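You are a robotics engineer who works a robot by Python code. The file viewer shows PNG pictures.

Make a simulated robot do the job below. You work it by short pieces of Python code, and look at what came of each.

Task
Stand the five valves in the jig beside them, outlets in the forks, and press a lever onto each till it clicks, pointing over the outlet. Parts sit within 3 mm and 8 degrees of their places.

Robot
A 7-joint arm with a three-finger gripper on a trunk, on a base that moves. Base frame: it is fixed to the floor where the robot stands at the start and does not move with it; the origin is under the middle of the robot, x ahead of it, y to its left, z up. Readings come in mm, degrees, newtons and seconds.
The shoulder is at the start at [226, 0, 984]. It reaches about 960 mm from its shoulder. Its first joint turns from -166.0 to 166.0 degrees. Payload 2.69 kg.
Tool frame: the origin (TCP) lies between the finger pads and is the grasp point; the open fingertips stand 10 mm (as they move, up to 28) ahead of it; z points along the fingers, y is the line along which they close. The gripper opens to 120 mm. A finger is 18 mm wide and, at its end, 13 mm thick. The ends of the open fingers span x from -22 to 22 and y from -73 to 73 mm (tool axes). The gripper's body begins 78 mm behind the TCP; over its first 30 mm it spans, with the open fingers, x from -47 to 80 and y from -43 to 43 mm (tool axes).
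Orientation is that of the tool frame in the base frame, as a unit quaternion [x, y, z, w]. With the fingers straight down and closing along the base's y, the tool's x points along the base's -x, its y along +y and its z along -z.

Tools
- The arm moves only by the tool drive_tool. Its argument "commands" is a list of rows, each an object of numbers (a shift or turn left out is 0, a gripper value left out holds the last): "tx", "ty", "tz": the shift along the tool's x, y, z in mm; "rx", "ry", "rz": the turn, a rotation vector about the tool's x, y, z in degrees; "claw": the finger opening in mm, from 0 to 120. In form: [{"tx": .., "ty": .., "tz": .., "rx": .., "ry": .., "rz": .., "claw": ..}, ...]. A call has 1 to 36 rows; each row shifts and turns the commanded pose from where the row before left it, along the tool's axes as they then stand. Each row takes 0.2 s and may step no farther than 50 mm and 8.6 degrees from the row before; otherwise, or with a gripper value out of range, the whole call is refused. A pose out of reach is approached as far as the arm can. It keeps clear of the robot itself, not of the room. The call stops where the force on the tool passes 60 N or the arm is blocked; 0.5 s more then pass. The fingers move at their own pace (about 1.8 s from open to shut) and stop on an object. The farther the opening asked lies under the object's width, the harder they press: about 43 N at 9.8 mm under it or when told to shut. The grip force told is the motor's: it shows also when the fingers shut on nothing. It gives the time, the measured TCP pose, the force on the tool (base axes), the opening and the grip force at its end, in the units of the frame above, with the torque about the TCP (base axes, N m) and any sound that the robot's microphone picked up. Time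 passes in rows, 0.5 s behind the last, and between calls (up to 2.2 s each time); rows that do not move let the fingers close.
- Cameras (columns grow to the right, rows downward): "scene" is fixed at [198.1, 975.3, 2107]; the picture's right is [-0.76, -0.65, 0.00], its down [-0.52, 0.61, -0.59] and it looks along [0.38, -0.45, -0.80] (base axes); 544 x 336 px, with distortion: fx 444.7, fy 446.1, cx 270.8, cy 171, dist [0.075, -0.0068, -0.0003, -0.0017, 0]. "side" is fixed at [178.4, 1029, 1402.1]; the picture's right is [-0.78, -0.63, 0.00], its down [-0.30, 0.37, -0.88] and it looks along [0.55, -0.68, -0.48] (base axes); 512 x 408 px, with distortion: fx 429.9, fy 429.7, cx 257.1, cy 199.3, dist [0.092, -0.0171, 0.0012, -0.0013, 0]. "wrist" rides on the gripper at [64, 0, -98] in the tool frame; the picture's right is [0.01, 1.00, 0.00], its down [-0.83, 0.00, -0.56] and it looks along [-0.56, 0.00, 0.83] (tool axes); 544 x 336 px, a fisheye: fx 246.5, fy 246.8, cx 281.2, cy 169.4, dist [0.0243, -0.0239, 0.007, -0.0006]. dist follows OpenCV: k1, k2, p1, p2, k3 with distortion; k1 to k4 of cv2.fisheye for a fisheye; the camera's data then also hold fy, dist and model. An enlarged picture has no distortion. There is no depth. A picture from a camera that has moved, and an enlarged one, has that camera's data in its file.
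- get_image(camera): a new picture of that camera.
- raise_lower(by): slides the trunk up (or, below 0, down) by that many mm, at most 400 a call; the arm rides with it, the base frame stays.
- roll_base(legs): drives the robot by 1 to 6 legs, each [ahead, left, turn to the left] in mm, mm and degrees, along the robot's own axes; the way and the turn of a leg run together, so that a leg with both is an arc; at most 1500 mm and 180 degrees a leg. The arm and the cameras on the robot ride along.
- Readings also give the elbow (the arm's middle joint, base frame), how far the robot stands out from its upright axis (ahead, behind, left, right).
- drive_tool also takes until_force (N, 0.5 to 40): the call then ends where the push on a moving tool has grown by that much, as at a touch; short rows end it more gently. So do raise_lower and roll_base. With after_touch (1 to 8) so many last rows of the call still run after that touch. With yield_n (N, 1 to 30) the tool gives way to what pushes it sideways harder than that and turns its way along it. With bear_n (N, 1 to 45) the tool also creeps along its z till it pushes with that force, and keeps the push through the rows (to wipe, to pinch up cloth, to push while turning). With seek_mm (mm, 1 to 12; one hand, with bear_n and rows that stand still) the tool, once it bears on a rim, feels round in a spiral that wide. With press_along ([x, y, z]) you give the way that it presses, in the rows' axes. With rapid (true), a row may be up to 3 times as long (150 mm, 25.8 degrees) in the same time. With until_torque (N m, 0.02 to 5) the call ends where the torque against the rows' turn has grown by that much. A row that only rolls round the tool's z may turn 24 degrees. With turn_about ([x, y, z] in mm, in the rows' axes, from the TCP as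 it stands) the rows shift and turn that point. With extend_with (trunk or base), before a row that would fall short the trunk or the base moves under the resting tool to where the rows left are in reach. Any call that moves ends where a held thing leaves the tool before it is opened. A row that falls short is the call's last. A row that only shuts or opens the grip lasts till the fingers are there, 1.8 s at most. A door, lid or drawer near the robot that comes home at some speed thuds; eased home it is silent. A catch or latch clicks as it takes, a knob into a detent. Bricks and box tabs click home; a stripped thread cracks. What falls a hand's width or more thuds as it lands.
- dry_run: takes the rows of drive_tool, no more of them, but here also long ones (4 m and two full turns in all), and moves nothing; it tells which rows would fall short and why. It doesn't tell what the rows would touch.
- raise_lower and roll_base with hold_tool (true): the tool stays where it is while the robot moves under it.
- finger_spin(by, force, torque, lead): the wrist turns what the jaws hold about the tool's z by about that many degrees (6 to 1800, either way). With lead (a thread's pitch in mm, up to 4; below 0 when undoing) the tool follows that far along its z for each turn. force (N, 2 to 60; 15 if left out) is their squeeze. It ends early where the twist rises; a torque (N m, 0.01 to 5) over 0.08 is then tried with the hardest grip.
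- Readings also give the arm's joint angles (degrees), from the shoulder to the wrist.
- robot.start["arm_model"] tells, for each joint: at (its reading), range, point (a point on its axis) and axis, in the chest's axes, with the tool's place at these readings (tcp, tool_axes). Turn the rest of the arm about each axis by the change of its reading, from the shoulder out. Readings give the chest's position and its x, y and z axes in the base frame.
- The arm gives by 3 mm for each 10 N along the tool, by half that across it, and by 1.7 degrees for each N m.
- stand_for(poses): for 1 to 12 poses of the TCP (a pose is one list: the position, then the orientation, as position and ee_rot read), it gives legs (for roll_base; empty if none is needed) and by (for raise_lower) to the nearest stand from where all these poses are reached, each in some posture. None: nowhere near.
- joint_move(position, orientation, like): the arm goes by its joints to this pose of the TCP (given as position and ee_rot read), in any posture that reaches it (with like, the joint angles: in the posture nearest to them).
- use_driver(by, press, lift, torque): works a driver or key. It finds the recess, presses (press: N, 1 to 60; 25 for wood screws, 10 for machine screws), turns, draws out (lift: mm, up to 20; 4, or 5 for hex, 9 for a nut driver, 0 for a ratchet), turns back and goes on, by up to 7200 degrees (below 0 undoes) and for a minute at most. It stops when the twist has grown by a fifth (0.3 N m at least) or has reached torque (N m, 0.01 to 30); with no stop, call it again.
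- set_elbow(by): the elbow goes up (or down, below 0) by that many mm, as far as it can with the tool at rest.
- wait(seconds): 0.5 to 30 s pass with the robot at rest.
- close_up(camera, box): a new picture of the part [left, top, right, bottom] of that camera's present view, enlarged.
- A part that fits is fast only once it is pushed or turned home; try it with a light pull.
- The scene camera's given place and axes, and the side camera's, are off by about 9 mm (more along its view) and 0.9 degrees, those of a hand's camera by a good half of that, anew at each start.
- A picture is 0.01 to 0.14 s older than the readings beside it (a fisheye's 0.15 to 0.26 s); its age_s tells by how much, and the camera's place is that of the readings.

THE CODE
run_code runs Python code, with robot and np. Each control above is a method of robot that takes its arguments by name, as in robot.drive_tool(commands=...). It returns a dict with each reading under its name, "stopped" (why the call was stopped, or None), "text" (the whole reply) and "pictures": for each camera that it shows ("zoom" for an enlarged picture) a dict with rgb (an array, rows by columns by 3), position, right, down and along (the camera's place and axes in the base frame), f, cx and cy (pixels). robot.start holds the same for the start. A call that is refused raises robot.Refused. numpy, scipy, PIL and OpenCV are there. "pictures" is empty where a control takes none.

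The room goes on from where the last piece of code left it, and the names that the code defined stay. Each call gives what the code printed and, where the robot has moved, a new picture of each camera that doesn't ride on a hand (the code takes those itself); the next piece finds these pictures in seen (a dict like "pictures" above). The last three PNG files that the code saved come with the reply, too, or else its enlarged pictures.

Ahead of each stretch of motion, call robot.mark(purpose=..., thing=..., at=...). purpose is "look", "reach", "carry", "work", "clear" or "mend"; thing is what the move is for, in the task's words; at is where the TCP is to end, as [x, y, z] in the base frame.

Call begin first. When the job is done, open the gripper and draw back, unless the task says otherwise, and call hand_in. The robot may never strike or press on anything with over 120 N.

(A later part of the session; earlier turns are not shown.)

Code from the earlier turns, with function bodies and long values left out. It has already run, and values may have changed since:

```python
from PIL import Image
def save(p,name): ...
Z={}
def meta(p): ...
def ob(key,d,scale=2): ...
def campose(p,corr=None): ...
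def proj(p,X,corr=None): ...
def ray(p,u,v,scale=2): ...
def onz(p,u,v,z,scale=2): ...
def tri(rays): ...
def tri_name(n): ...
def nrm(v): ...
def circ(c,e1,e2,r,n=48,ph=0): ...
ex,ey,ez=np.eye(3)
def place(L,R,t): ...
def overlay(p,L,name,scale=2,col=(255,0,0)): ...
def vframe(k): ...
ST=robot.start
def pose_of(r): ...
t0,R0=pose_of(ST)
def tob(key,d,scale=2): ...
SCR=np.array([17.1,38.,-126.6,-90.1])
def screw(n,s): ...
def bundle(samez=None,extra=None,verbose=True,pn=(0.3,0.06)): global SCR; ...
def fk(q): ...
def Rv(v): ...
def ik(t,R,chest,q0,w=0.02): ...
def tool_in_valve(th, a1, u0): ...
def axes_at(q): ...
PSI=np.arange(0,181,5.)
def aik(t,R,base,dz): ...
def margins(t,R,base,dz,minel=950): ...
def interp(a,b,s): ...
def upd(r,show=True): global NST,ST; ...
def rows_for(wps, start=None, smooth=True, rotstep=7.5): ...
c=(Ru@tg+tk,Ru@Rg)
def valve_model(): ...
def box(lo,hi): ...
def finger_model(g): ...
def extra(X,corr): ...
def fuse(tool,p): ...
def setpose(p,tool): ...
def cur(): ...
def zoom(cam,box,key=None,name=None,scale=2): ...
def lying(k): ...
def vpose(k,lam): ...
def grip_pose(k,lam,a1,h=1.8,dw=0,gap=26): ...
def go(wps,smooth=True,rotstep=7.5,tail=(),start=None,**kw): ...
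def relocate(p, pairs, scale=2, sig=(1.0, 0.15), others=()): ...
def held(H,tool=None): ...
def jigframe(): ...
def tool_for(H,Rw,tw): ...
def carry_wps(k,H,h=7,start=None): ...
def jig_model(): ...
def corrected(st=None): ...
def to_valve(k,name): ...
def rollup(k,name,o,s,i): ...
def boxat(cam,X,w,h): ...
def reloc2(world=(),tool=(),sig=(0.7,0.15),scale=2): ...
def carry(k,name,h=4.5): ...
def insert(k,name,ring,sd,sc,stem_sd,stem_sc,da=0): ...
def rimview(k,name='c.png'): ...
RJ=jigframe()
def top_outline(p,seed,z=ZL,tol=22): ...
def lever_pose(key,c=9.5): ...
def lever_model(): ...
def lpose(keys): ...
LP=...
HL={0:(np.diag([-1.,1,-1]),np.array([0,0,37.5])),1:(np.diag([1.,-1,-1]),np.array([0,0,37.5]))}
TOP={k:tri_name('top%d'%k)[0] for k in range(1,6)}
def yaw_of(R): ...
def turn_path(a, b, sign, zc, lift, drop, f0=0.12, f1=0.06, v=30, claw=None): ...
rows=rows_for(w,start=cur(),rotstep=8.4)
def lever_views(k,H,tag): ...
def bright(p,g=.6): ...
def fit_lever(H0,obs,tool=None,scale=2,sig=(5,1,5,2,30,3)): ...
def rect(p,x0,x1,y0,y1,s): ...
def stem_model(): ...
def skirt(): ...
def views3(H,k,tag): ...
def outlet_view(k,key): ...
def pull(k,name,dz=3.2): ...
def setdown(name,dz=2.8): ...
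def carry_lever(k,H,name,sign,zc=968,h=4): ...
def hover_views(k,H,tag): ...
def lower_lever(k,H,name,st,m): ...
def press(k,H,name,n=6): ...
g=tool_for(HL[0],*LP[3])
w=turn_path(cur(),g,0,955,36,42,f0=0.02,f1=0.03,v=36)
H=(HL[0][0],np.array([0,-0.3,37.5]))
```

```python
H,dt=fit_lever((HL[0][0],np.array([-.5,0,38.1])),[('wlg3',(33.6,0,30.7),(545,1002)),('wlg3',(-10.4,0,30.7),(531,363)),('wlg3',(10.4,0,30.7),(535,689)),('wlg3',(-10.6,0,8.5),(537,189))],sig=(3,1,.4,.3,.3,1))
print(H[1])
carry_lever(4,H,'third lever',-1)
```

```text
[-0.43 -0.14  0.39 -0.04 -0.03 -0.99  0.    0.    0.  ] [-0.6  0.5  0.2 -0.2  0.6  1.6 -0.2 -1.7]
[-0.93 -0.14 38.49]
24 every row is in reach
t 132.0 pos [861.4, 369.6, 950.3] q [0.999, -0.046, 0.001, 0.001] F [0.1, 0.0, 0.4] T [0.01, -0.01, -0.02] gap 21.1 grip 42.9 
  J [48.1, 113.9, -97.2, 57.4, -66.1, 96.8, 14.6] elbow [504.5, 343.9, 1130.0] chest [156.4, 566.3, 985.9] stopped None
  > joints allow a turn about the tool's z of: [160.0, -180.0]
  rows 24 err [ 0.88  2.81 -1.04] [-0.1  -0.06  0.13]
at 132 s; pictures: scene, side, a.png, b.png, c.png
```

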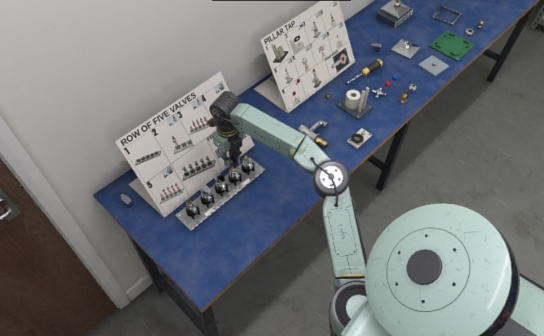

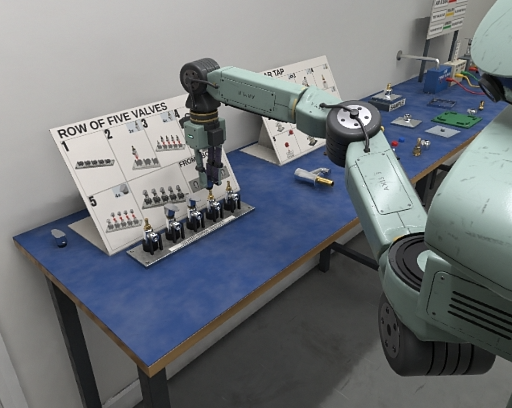

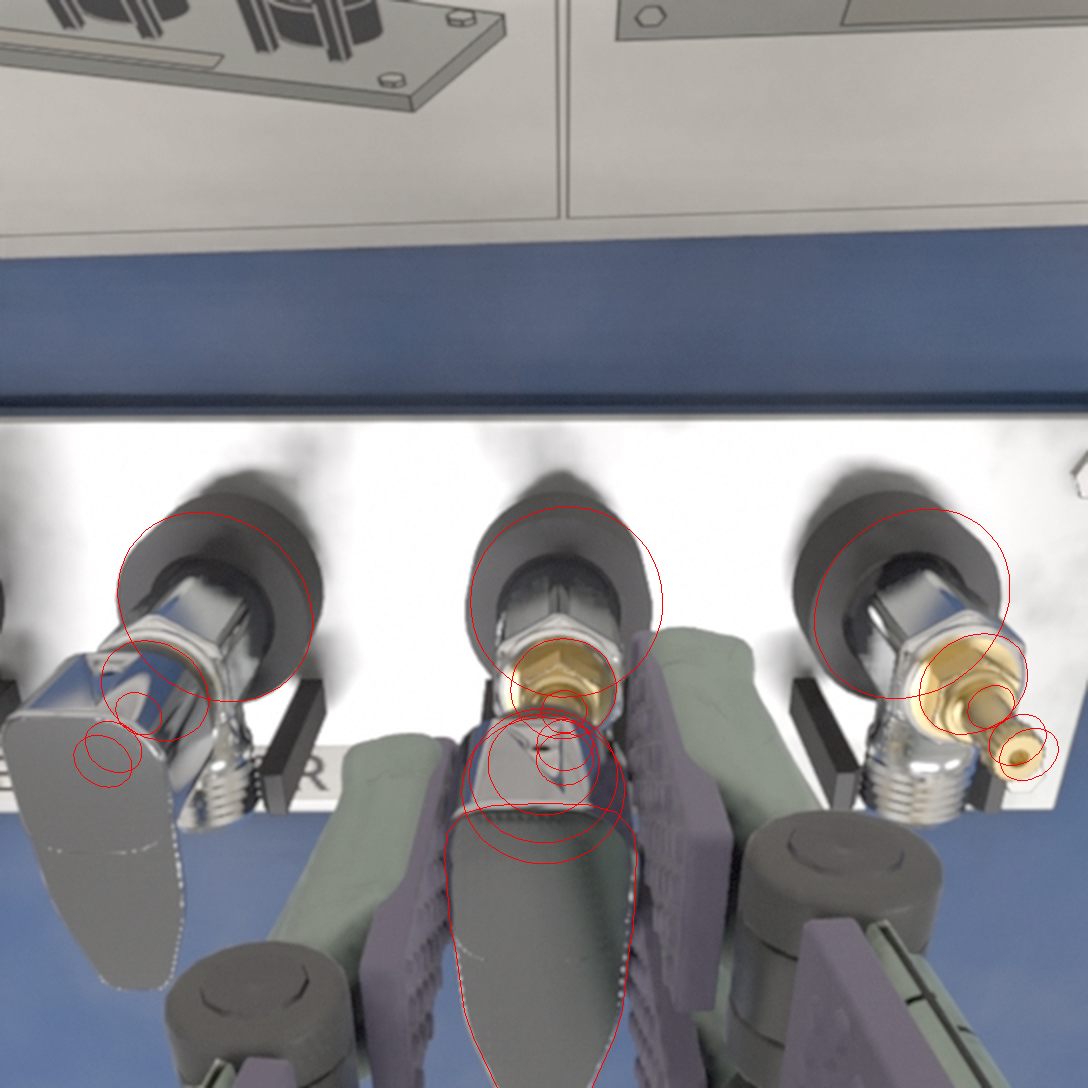

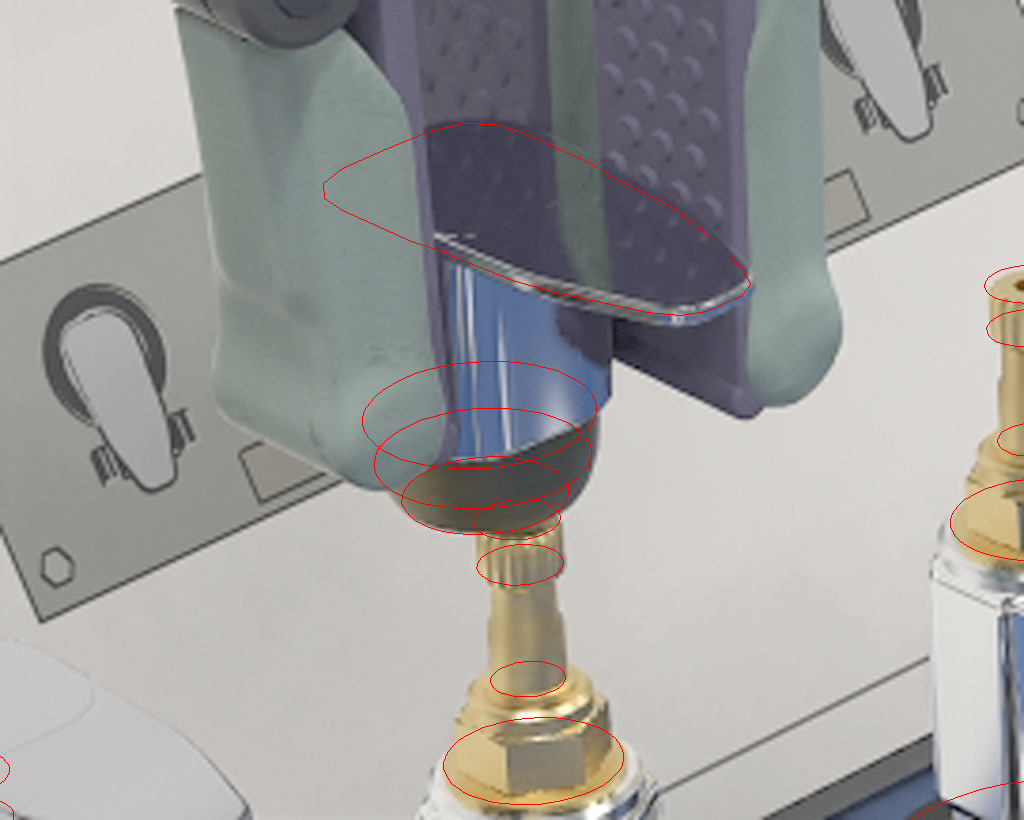

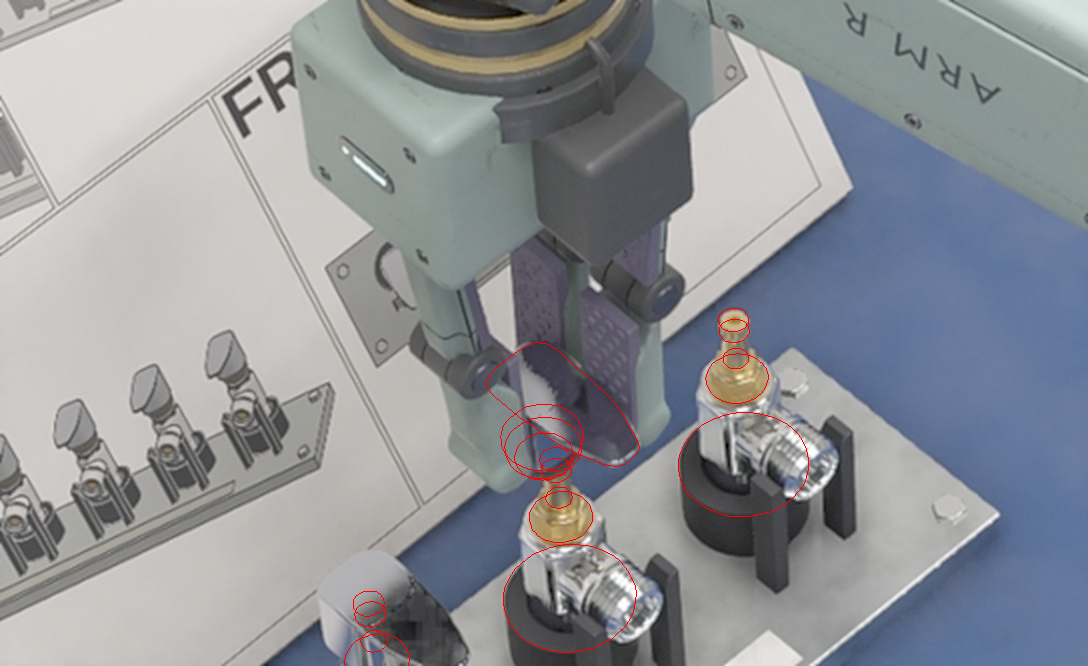

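```python
st=reloc2([('wlh4',TOP[5],(1019,757))],[('sclh4',screw(n,SCR),uv) for n,uv in dict(b=(310,71),a=(410,155),d=(324,173),c=(422,256)).items()])
Rw,tw=held(H,st); m=Rw@[0,0,9]+tw-TOP[4]; print('mouth-stem',m,Rw[:,2]*100,yaw_of(Rw))
m[:2]=(m[:2]+[1.35,2.35])/2
r=lower_lever(4,H,'third lever',st,m)
if r['stopped'] is None and (held(H)[1]-TOP[4])[2]<-16:
    r=press(4,H,'third lever',7)
hover_views(4,H,'lp4')
```

```text
shift [ 0.04 -1.08 -0.17 -0.08 -0.06  0.05] res [ 0.7 -0.2 -0.2 -0.1 -0.2 -0.2  0.1 -0.2  0.  -0.2]
mouth-stem [ 0.98  1.64 11.79] [ -0.21   0.31 100.  ] 175.73322059748952
t 134.9 pos [859.1, 366.4, 929.5] q [0.999, -0.045, 0.001, -0.001] F [-0.5, -0.1, -0.3] T [-0.02, 0.0, 0.03] gap 21.1 grip 42.6 
  J [49.3, 112.6, -97.7, 59.8, -66.8, 94.9, 15.2] elbow [500.9, 337.7, 1119.5] chest [156.6, 566.3, 985.9] stopped None
  > joints allow a turn about the tool's z of: [160.0, -190.0]
  rows 13 err [-0.59  0.4   0.79] [0.28 0.02 0.03]
depth [ -0.77   0.21 -18.21]
t 136.5 pos [857.9, 366.4, 922.7] q [0.999, -0.045, 0.002, -0.001] F [-0.7, 0.7, 14.1] T [0.03, 0.14, 0.03] gap 21.1 grip 42.7 
  J [49.6, 112.1, -97.8, 60.7, -67.0, 94.1, 15.6] elbow [501.2, 334.0, 1119.1] chest [155.5, 567.7, 986.3] stopped None
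  > joints allow a turn about the tool's z of: [160.0, -190.0]
  > heard: snap
depth [ -1.58   0.55 -24.26]
at 137 s; pictures: scene, side, a.png, b.png, c.png
```

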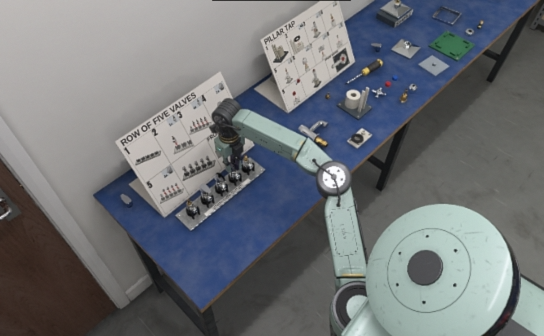

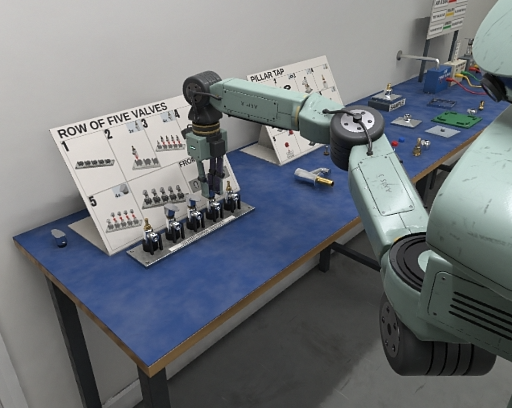

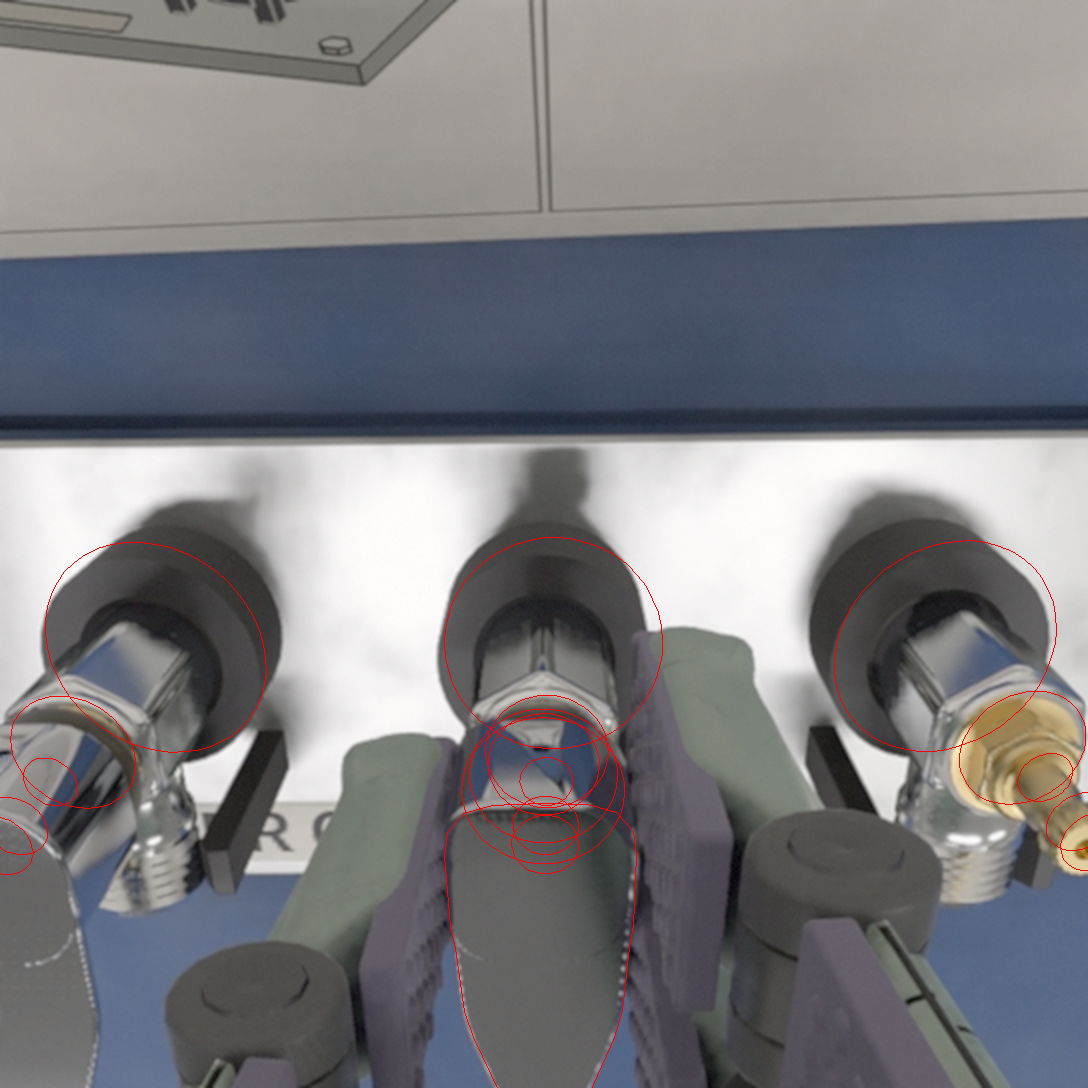

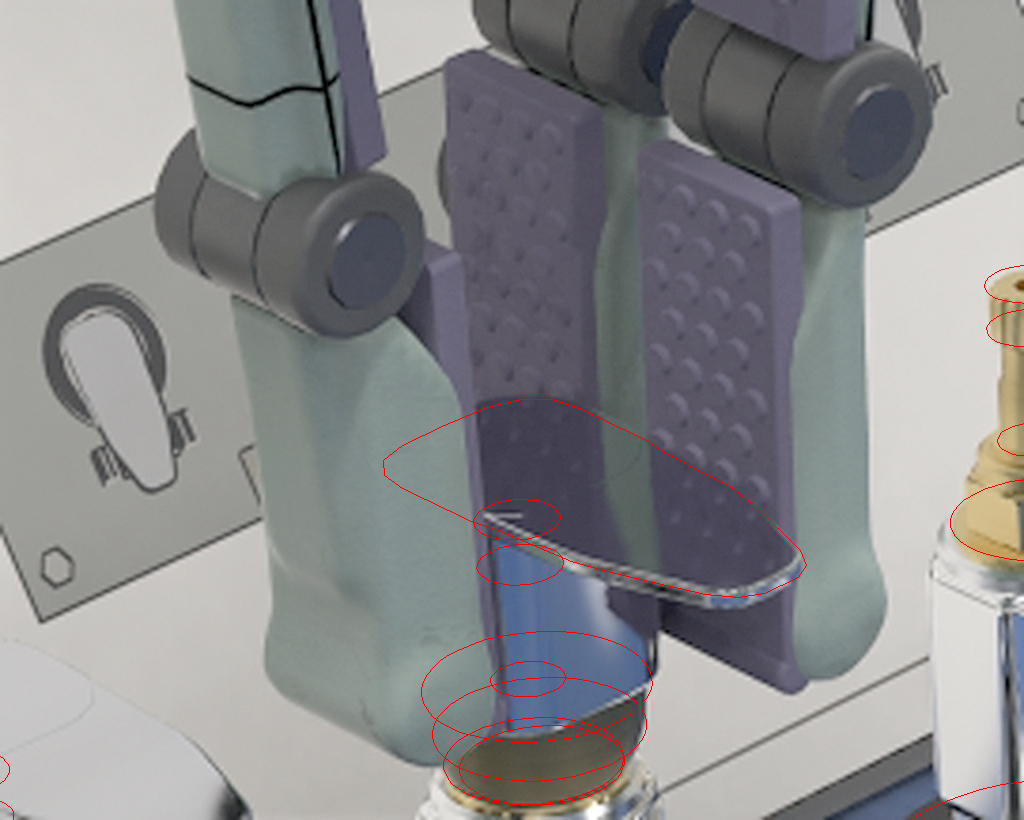

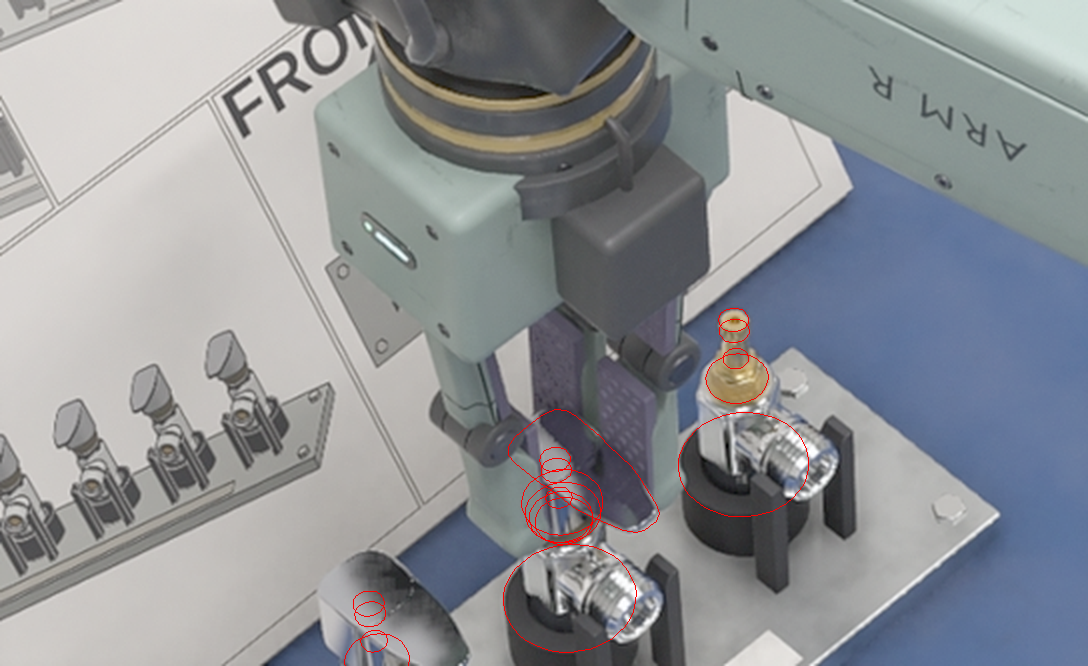

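```python
print(cur())
```

```text
(array([857.78, 367.44, 923.13]), array([[ 1.  , -0.09,  0.  ],
       [-0.09, -1.  ,  0.  ],
       [ 0.  , -0.  , -1.  ]]))
at 137 s; pictures: none, as the robot has not moved
```

```python
print(ST['text'])
a=outlet_view(4,'pa'); t,R=cur()
robot.mark(purpose='work',thing='third lever',at=list(t+[0,0,2]))
go([(t+[0,0,9.0],R,2)],tail=[dict(),dict()],smooth=False,until_force=22)
b=outlet_view(4,'pb'); Image.fromarray(np.hstack([bright(a)['rgb'],bright(b)['rgb']])).resize((1536,615),Image.LANCZOS).save('a.png')
```

```text
time_s: 136.5
position: [857.9, 366.4, 922.7]
ee_rot: [0.999, -0.045, 0.002, -0.001]
ft_force: [-0.7, 0.7, 14.1]
ft_torque: [0.03, 0.14, 0.03]
finger_gap: 21.1
grip_force: 42.7
joint angles: [49.6, 112.1, -97.8, 60.7, -67.0, 94.1, 15.6]
elbow: [501.2, 334.0, 1119.1]
joints allow a turn about the tool's z of: [160.0, -190.0]
trunk travel left (down, up): [-563.0, 50.0]
robot x, y, heading: [29.4, 569.6, -0.1]
stands out: [915.0, 306.0, 306.0, 307.0]
chest position: [155.5, 567.7, 986.3]
chest axes: [[1.0, -0.0007, 0.0012], [0.0007, 1.0, -0.0003], [-0.0012, 0.0003, 1.0]]
heard: snap
t 138.1 pos [858.4, 367.9, 924.7] q [0.999, -0.045, 0.001, -0.001] F [-0.5, -0.8, -0.9] T [0.05, 0.1, 0.0] gap 21.1 grip 42.5 
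  J [49.5, 112.3, -97.7, 60.4, -66.9, 94.5, 15.5] elbow [499.2, 336.5, 1118.1] chest [157.8, 568.1, 985.7] stopped None
  > mean force: [-0.71, 0.16, -1.19]
  > joints allow a turn about the tool's z of: [160.0, -190.0]
  rows 7 err [-0.28  0.04 -7.99] [ 0.08  0.1  -0.05]
at 138 s; pictures: scene, side, a.png
```

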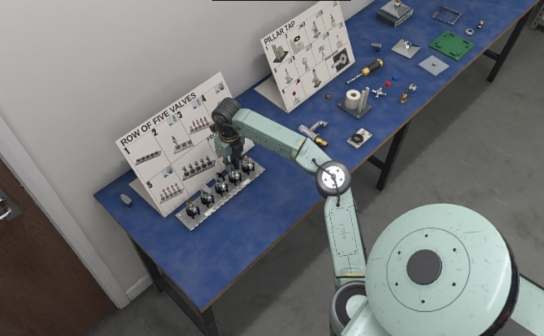

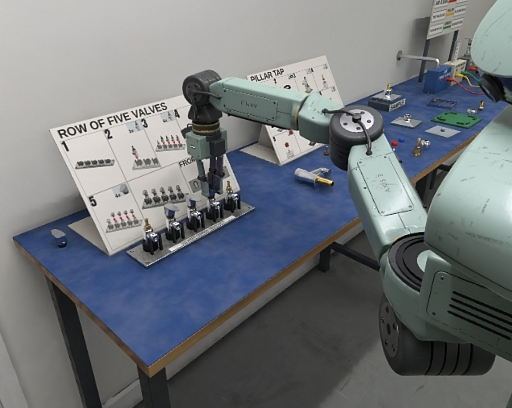

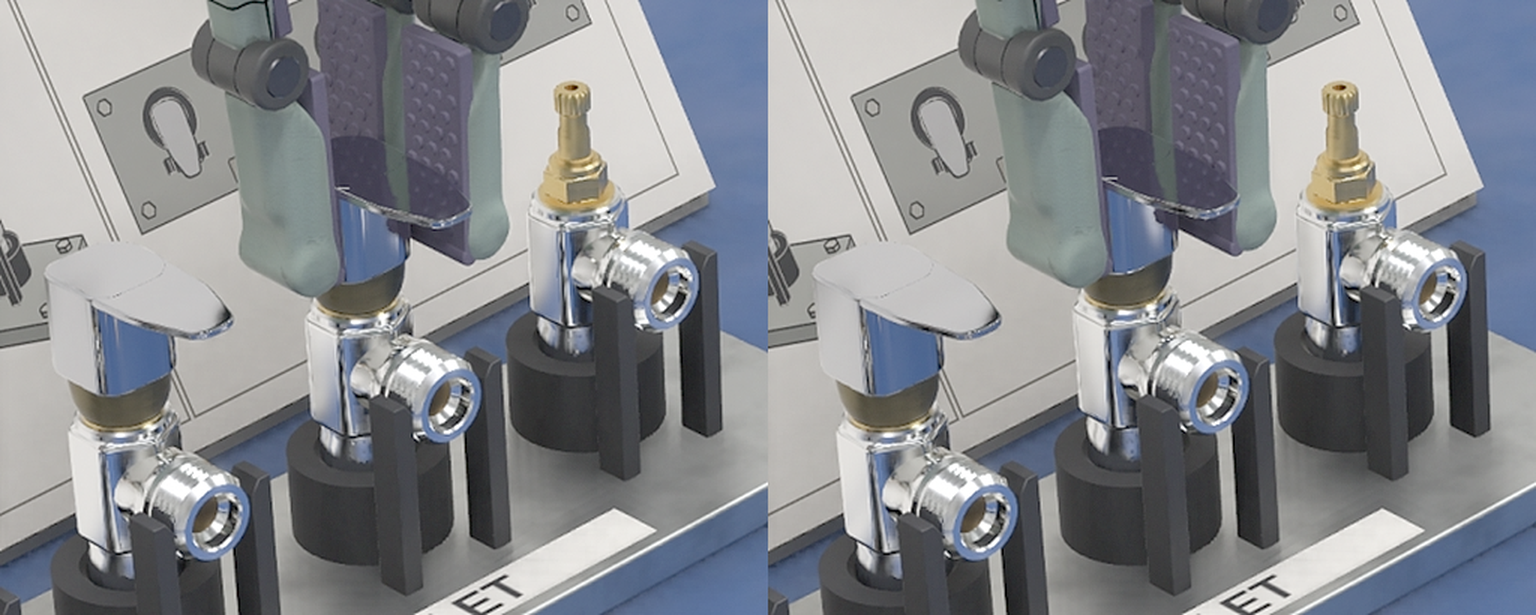

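```python
setdown('third lever',2.0)
print(LP[4],HL)
L=place(lever_model()[:1]+skirt(),*LP[4])
overlay(bright(zoom('side',boxat('side',LP[4][1]+[0,0,15],36,29),'sdL4')),L,'a.png')
overlay(bright(zoom('scene',boxat('scene',LP[4][1]+[0,0,15],36,22),'scL4')),L,'b.png')
card=[np.array([(929,621,825),(1080,612,1085),(1121,611,820)],float)]
overlay(zoom('scene',[80,100,240,240],'scL4w'),L+card,'c.png')
```

```text
t 139.2 pos [859.7, 366.5, 924.0] q [0.999, -0.045, 0.0, -0.001] F [0.5, 1.1, 0.0] T [-0.02, 0.02, -0.01] gap 33.3 grip 0.0 
  J [49.4, 112.1, -97.8, 60.2, -66.9, 94.5, 15.3] elbow [500.5, 336.2, 1114.3] chest [157.8, 568.1, 985.8] stopped None
  > mean force: [-0.21, -0.02, -0.36]
  > joints allow a turn about the tool's z of: [160.0, -190.0]
  rows 3 err [ 1.38 -1.1   1.59] [-0.    0.08 -0.01]
(array([[ 1.  ,  0.06,  0.  ],
       [-0.06,  1.  , -0.  ],
       [-0.  ,  0.  ,  1.  ]]), array([1052.35,  662.41,  819.7 ])) {0: (array([[-1.,  0.,  0.],
       [ 0.,  1.,  0.],
       [ 0.,  0., -1.]]), array([ 0. ,  0. , 37.5])), 1: (array([[ 1.,  0.,  0.],
       [ 0., -1.,  0.],
       [ 0.,  0., -1.]]), array([ 0. ,  0. , 37.5]))}
at 139 s; pictures: scene, side, a.png, b.png, c.png
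```

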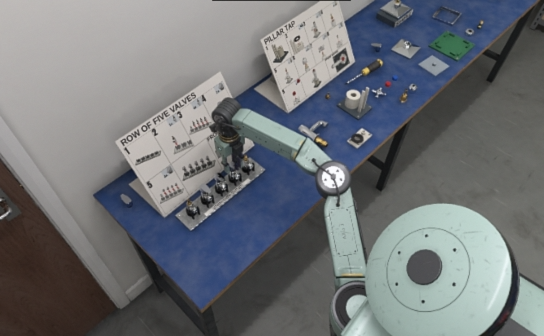

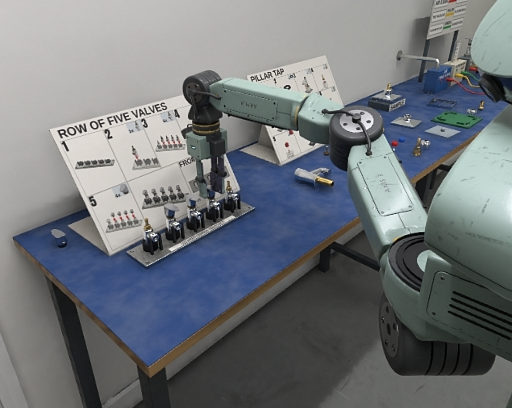

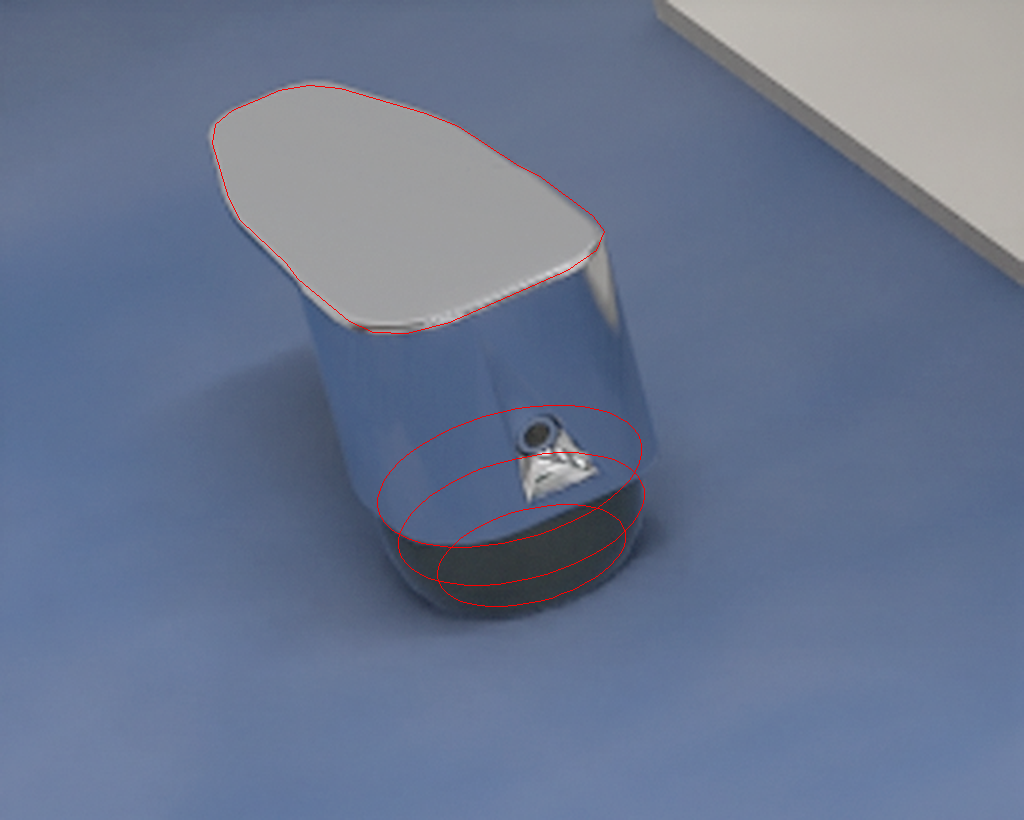

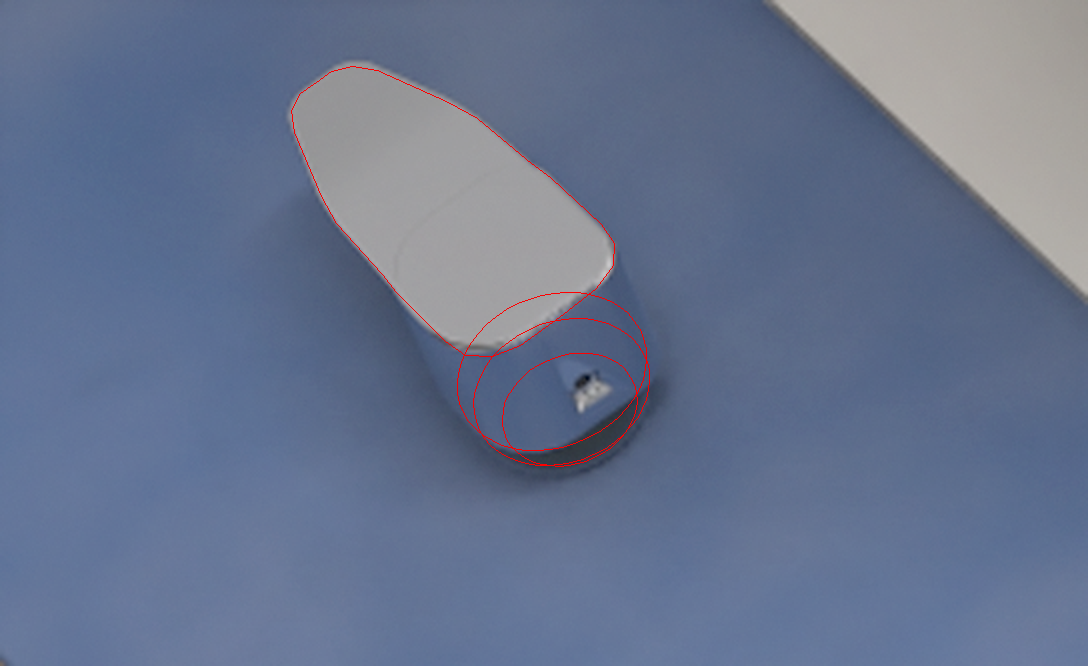

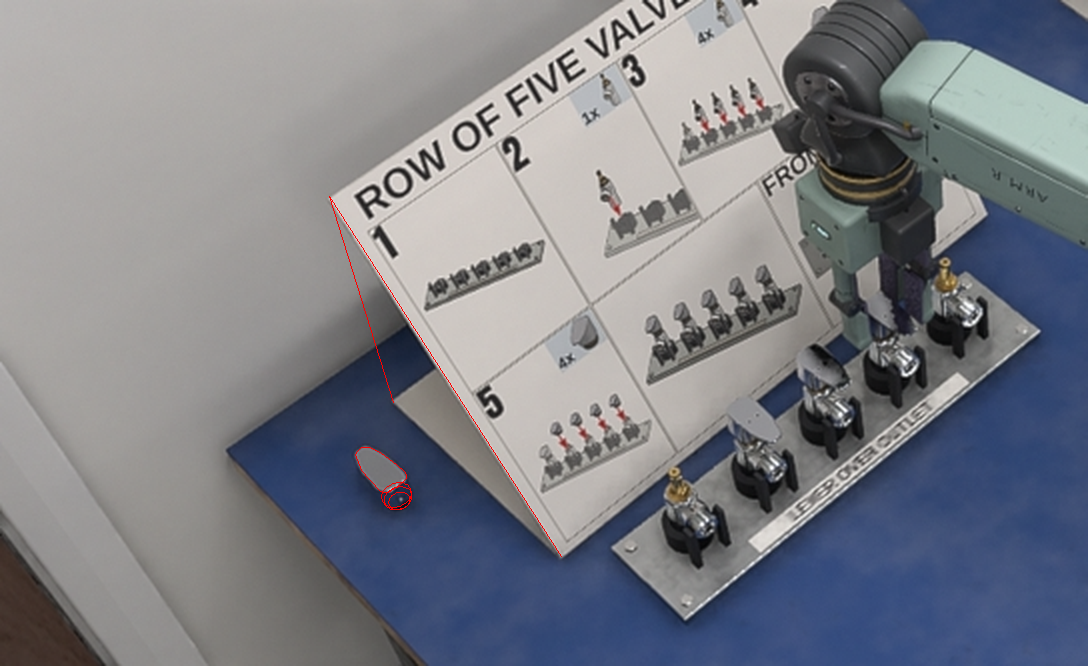

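```python
p=Z['scL4w']
print('table corner',onz(p,(np.array([228,450])+.5)/2-.5,819.7),'back edge',onz(p,(np.array([403,326])+.5)/2-.5,819.7),'left edge',onz(p,(np.array([400,640])+.5)/2-.5,819.7))
LEAN=8
t0,R0=tool_for(HL[1],*LP[4]); ax=LP[4][0][:,0]
Rl=Rv(-LEAN*ax); c=LP[4][1]+[0,0,20]     # lean about the middle of the gripped flats
G4=(c+Rl@(t0-c)+[0,0,0.8],Rl@R0); print(G4,'wrist',G4[0]-235*G4[1][:,2])
for dx in (120,140,160,180):
    b=(30+dx,568,0); m=margins(*G4,b,0); m2=margins(*tool_for(HL[1],RJ,TOP[1]-[0,0,23]),b,0)
    print(dx,[(int(a),int(x),int(y)) for a,x,y in zip(PSI,m,m2) if x>0][::3])
pre=np.array([880,712,935.])
t,R=cur()
w=[(t+[0,0,42],R,15),(np.array([868,590,966.]),interp((t,R),G4,.6)[1],40),(pre,G4[1],35)]
rows=rows_for(w,start=cur()); print(len(rows),robot.dry_run(commands=rows)['text'])
zoom('side',[165,60,245,200],'hand1','a.png'); zoom('scene',[195,90,265,175],'hand2','b.png')
```

```text
Traceback (most recent call last):
  File "code87", line 2, in <module>
    print('table corner',onz(p,(np.array([228,450])+.5)/2-.5,819.7),'back edge',onz(p,(np.array([403,326])+.5)/2-.5,819.7),'left edge',onz(p,(np.array([400,640])+.5)/2-.5,819.7))
                         ~~~^^^^^^^^^^^^^^^^^^^^^^^^^^^^^^^^^^^^^^^
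TypeError: onz() missing 1 required positional argument: 'z'
at 139 s; pictures: none, as the robot has not moved
```

```python
p=Z['scL4w']
o2=lambda u,v:onz(p,(u+.5)/2-.5,(v+.5)/2-.5,819.7)
print('table corner',o2(228,450),'back edge',o2(403,326),'left edge',o2(400,640))
LEAN=8
t0,R0=tool_for(HL[1],*LP[4]); ax=LP[4][0][:,0]
Rl=Rv(-LEAN*ax); c=LP[4][1]+[0,0,20]     # lean about the middle of the gripped flats
G4=(c+Rl@(t0-c)+[0,0,0.8],Rl@R0); print(G4,'wrist',G4[0]-235*G4[1][:,2])
for dx in (120,140,160,180):
    b=(30+dx,568,0); m=margins(*G4,b,0); m2=margins(*tool_for(HL[1],RJ,TOP[1]-[0,0,23]),b,0)
    print(dx,[(int(a),int(x),int(y)) for a,x,y in zip(PSI,m,m2) if x>0][::3])
pre=np.array([880,712,935.])
t,R=cur()
w=[(t+[0,0,42],R,15),(np.array([868,590,966.]),interp((t,R),G4,.6)[1],40),(pre,G4[1],35)]
rows=rows_for(w,start=cur()); print(len(rows),robot.dry_run(commands=rows)['text'])
zoom('side',[165,60,245,200],'hand1','a.png'); zoom('scene',[195,90,265,175],'hand2','b.png')
```

```text
table corner [1414.51  642.53  819.7 ] back edge [1415.26  560.65  819.7 ] left edge [1289.32  655.62  819.7 ]
(array([1052.48,  664.85,  857.83]), array([[ 1.  , -0.05, -0.01],
       [-0.06, -0.99, -0.14],
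       [-0.  ,  0.14, -0.99]])) wrist [1054.3   697.5  1090.54]
120 [(30, 0, -22), (45, 10, -12), (60, 15, -1), (75, 17, 10), (90, 12, 12), (105, 7, 1), (120, 2, -10)]
140 [(30, 2, -24), (45, 7, -13), (60, 13, -1), (75, 18, 10), (90, 11, 12), (105, 5, 1)]
160 [(35, 1, -21), (50, 6, -10), (65, 13, 1), (80, 16, 13), (95, 8, 8), (110, 1, -3)]
180 [(40, 0, -18), (55, 7, -6), (70, 15, 5), (85, 13, 16), (100, 5, 4)]
14 every row is in reach
at 139 s; pictures: scene, side, a.png, b.png
```

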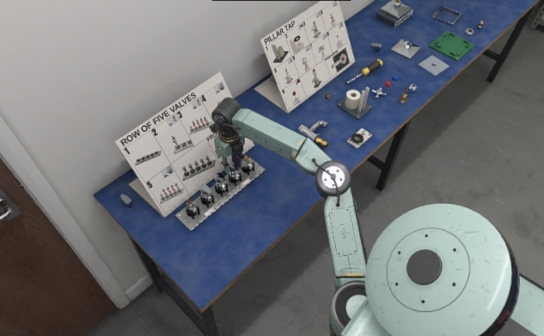

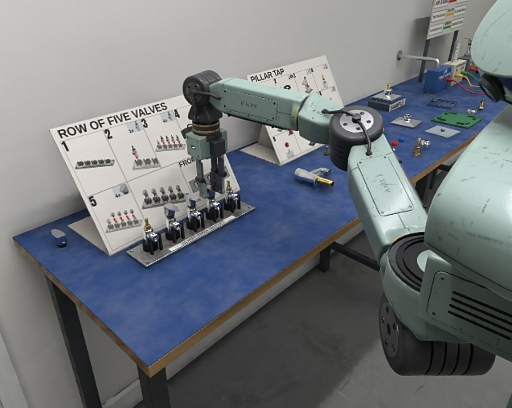

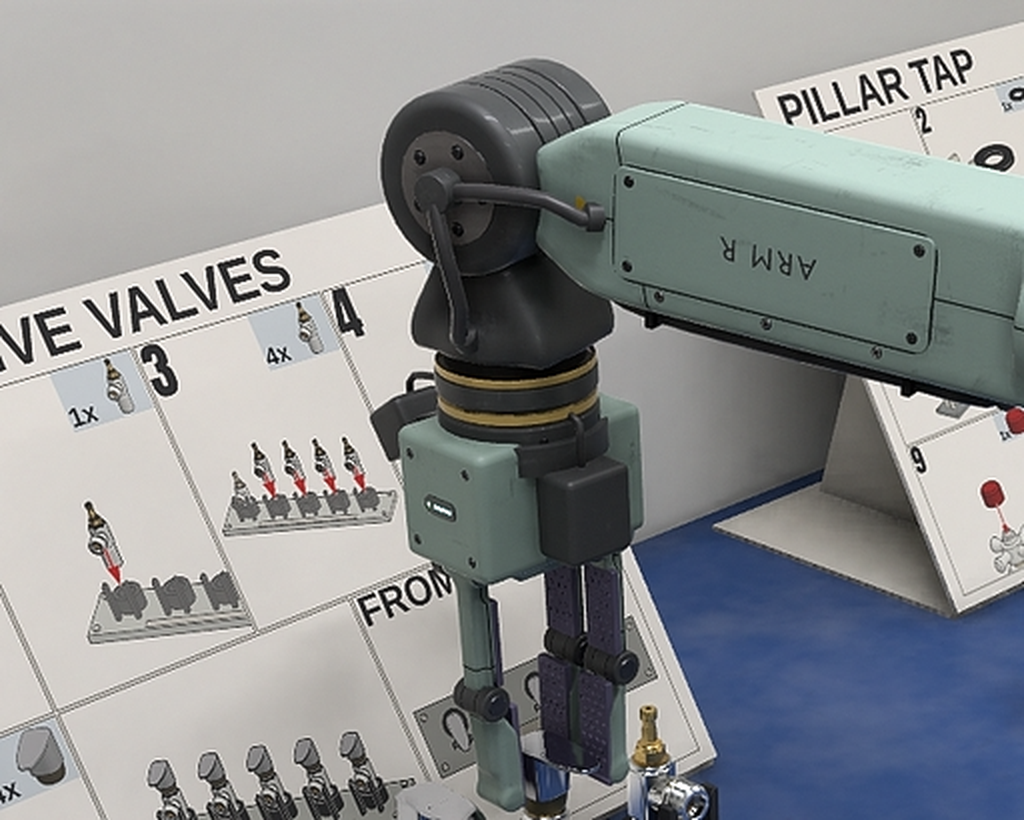

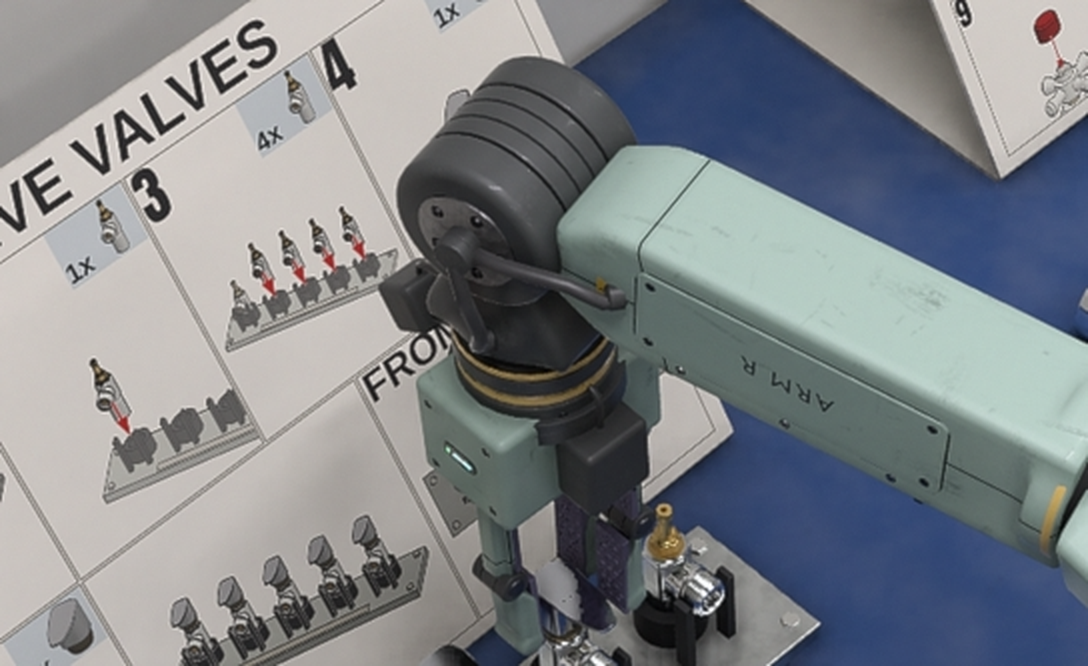

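```python
print('foot',onz(p,393,402,819.7),'table corner',onz(p,228,450,819.7),'back edge',onz(p,403,326,819.7),'left edge',onz(p,400,640,819.7))
def box(x0,x1,y0,y1,z0,z1):
    L=[np.array([(x0,y0,z),(x1,y0,z),(x1,y1,z),(x0,y1,z),(x0,y0,z)],float) for z in (z0,z1)]
    return L+[np.array([(x,y,z0),(x,y,z1)],float) for x in (x0,x1) for y in (y0,y1)]
def hand_model(T,elbow):
    t,R=T; L=place(box(-25,25,-43,43,-78,-135)+box(45,80,-15,15,-90,-120)+[circ(np.array([0,0,z]),ex,ey,34) for z in (-135,-160,-180)],R,t)
    W=t-235.4*R[:,2]; f=nrm(W-np.array(elbow)); a=nrm(np.cross(f,R[:,2])); u=np.cross(a,f)
    return L+[circ(W+a*s,f,u,36) for s in (-42,0,42)]+[circ(W+a*s,f,u,8) for s in (-55,55)]
L=hand_model(cur(),ST['elbow'])
overlay(Z['hand1'],L,'a.png'); overlay(Z['hand2'],L,'b.png')
```

```text
foot [1121.86  610.79  819.7 ] table corner [1178.74  713.43  819.7 ] back edge [1169.88  561.72  819.7 ] left edge [966.57 732.92 819.7 ]
at 139 s; pictures: a.png, b.png
```

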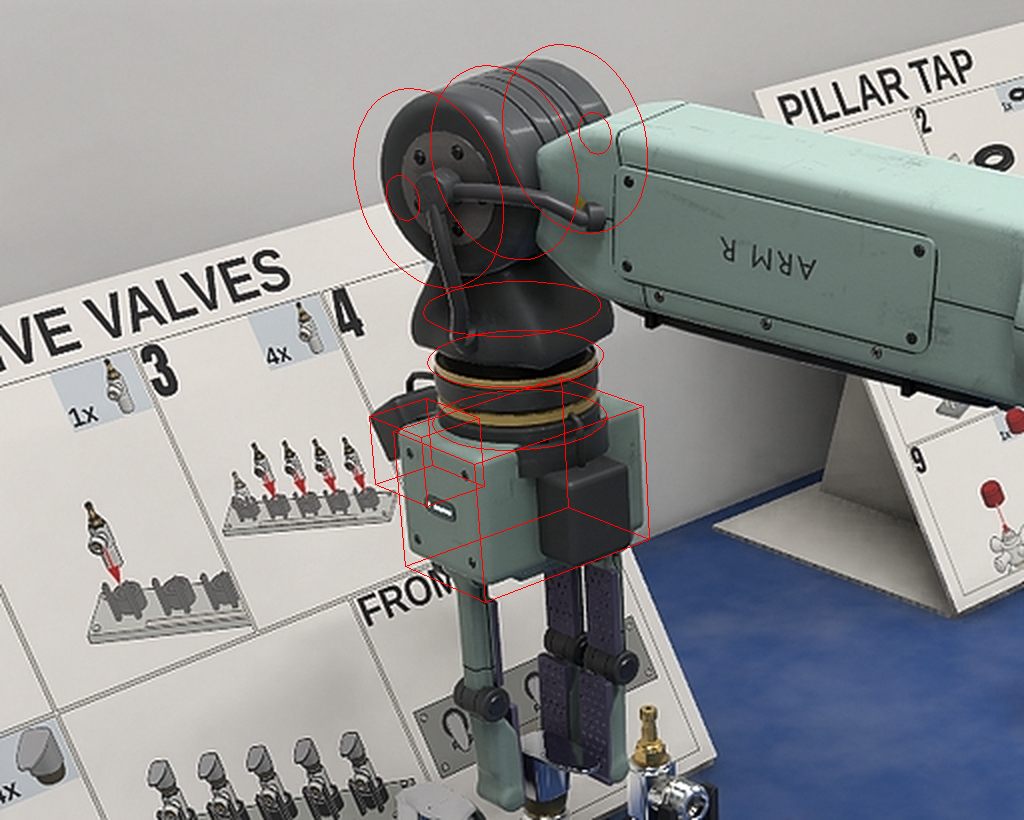

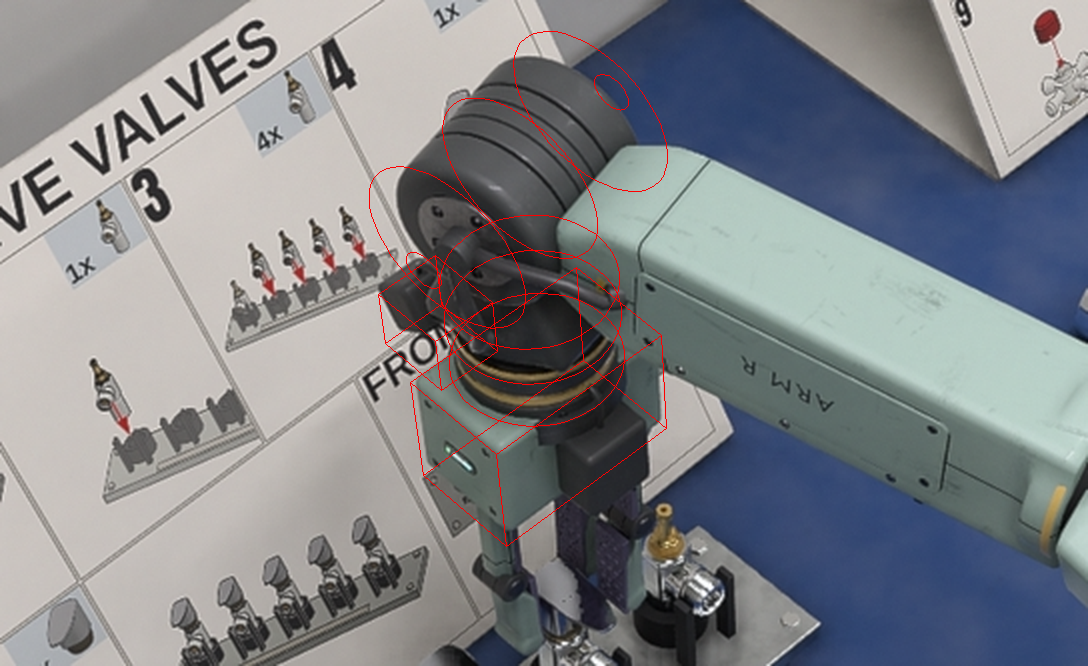

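```python
LEAN=5
Rl=Rv(-LEAN*ax); G4=(c+Rl@(t0-c)+[0,0,0.5],Rl@R0); print(G4)
pre=np.array([856,695,945.])
t,R=cur()
robot.mark(purpose='reach',thing='fourth lever',at=list(G4[0]))
w=[(t+[0,0,44],R,15),(np.array([857,600,968.]),interp((t,R),G4,.7)[1],42),(pre,G4[1],35)]
go(w)
print(ST['text'])
```

```text
(array([1052.43,  663.94,  857.63]), array([[ 1.  , -0.06, -0.  ],
       [-0.06, -0.99, -0.09],
       [ 0.  ,  0.09, -1.  ]]))
t 142.3 pos [854.8, 696.7, 943.7] q [0.999, -0.028, -0.002, 0.046] F [-0.6, -1.1, -0.6] T [0.01, -0.02, -0.02] gap 33.3 grip 0.0 
  J [19.2, 114.9, -97.3, 63.8, -68.1, 98.6, 46.8] elbow [578.5, 493.6, 1135.4] chest [157.8, 568.1, 985.7] stopped None
  > joints allow a turn about the tool's z of: [130.0, -220.0]
  rows 13 err [-1.32  1.84 -1.44] [-0.28  0.03 -0.03]
time_s: 142.3
position: [854.8, 696.7, 943.7]
ee_rot: [0.999, -0.028, -0.002, 0.046]
ft_force: [-0.6, -1.1, -0.6]
ft_torque: [0.01, -0.02, -0.02]
finger_gap: 33.3
grip_force: 0.0
joint angles: [19.2, 114.9, -97.3, 63.8, -68.1, 98.6, 46.8]
elbow: [578.5, 493.6, 1135.4]
joints allow a turn about the tool's z of: [130.0, -220.0]
trunk travel left (down, up): [-563.0, 50.0]
robot x, y, heading: [29.4, 569.5, -0.1]
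stands out: [913.0, 306.0, 306.0, 306.0]
chest position: [157.8, 568.1, 985.7]
chest axes: [[1.0, -0.0007, 0.0], [0.0007, 1.0, 0.0], [0.0, 0.0, 1.0]]
at 142 s; pictures: scene, side
```

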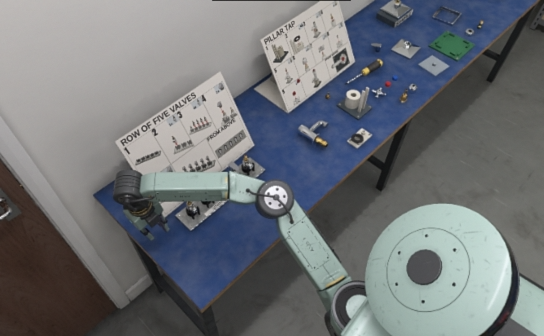

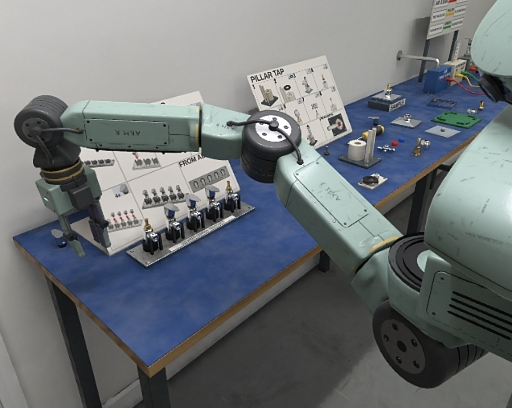

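```python
upd(robot.roll_base(legs=[[150,0,0]]))
print(ST['text']); print(cur())
L=place(lever_model()[:1]+skirt(),*LP[4])
pw=robot.get_image(camera='wrist')['pictures']['wrist']
Image.fromarray(pw['rgb']).resize((1088,672),Image.LANCZOS).save('b.png')
overlay(bright(zoom('wrist',[185,10,375,200],'wL4')),L+card,'a.png')
hov=G4[0]-G4[1][:,2]*40
print(robot.dry_run(commands=rows_for([(hov,G4[1],25),(G4[0],G4[1],12)],start=cur()))['text'])
```

```text
t 143.9 pos [1005.3, 695.8, 943.2] q [0.999, -0.028, -0.002, 0.045] F [0.1, 0.7, 0.6] T [0.0, 0.01, 0.02] gap 33.3 grip 0.1 
  J [19.3, 114.9, -97.3, 64.1, -68.1, 98.5, 46.9] elbow [727.7, 489.7, 1133.1] chest [305.7, 567.7, 985.5] stopped None
time_s: 143.9
position: [1005.3, 695.8, 943.2]
ee_rot: [0.999, -0.028, -0.002, 0.045]
ft_force: [0.1, 0.7, 0.6]
ft_torque: [0.0, 0.01, 0.02]
finger_gap: 33.3
grip_force: 0.1
joint angles: [19.3, 114.9, -97.3, 64.1, -68.1, 98.5, 46.9]
elbow: [727.7, 489.7, 1133.1]
trunk travel left (down, up): [-563.0, 51.0]
robot x, y, heading: [174.0, 568.2, 0.1]
stands out: [913.0, 306.0, 306.0, 306.0]
chest position: [305.7, 567.7, 985.5]
chest axes: [[1.0, -0.0007, -0.0002], [0.0007, 1.0, 0.0], [0.0002, 0.0, 1.0]]
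(array([1004.98,  696.28,  943.06]), array([[ 1.  , -0.06, -0.01],
       [-0.06, -0.99, -0.09],
       [-0.  ,  0.09, -1.  ]]))
every row is in reach
at 144 s; pictures: scene, side, b.png, a.png
```

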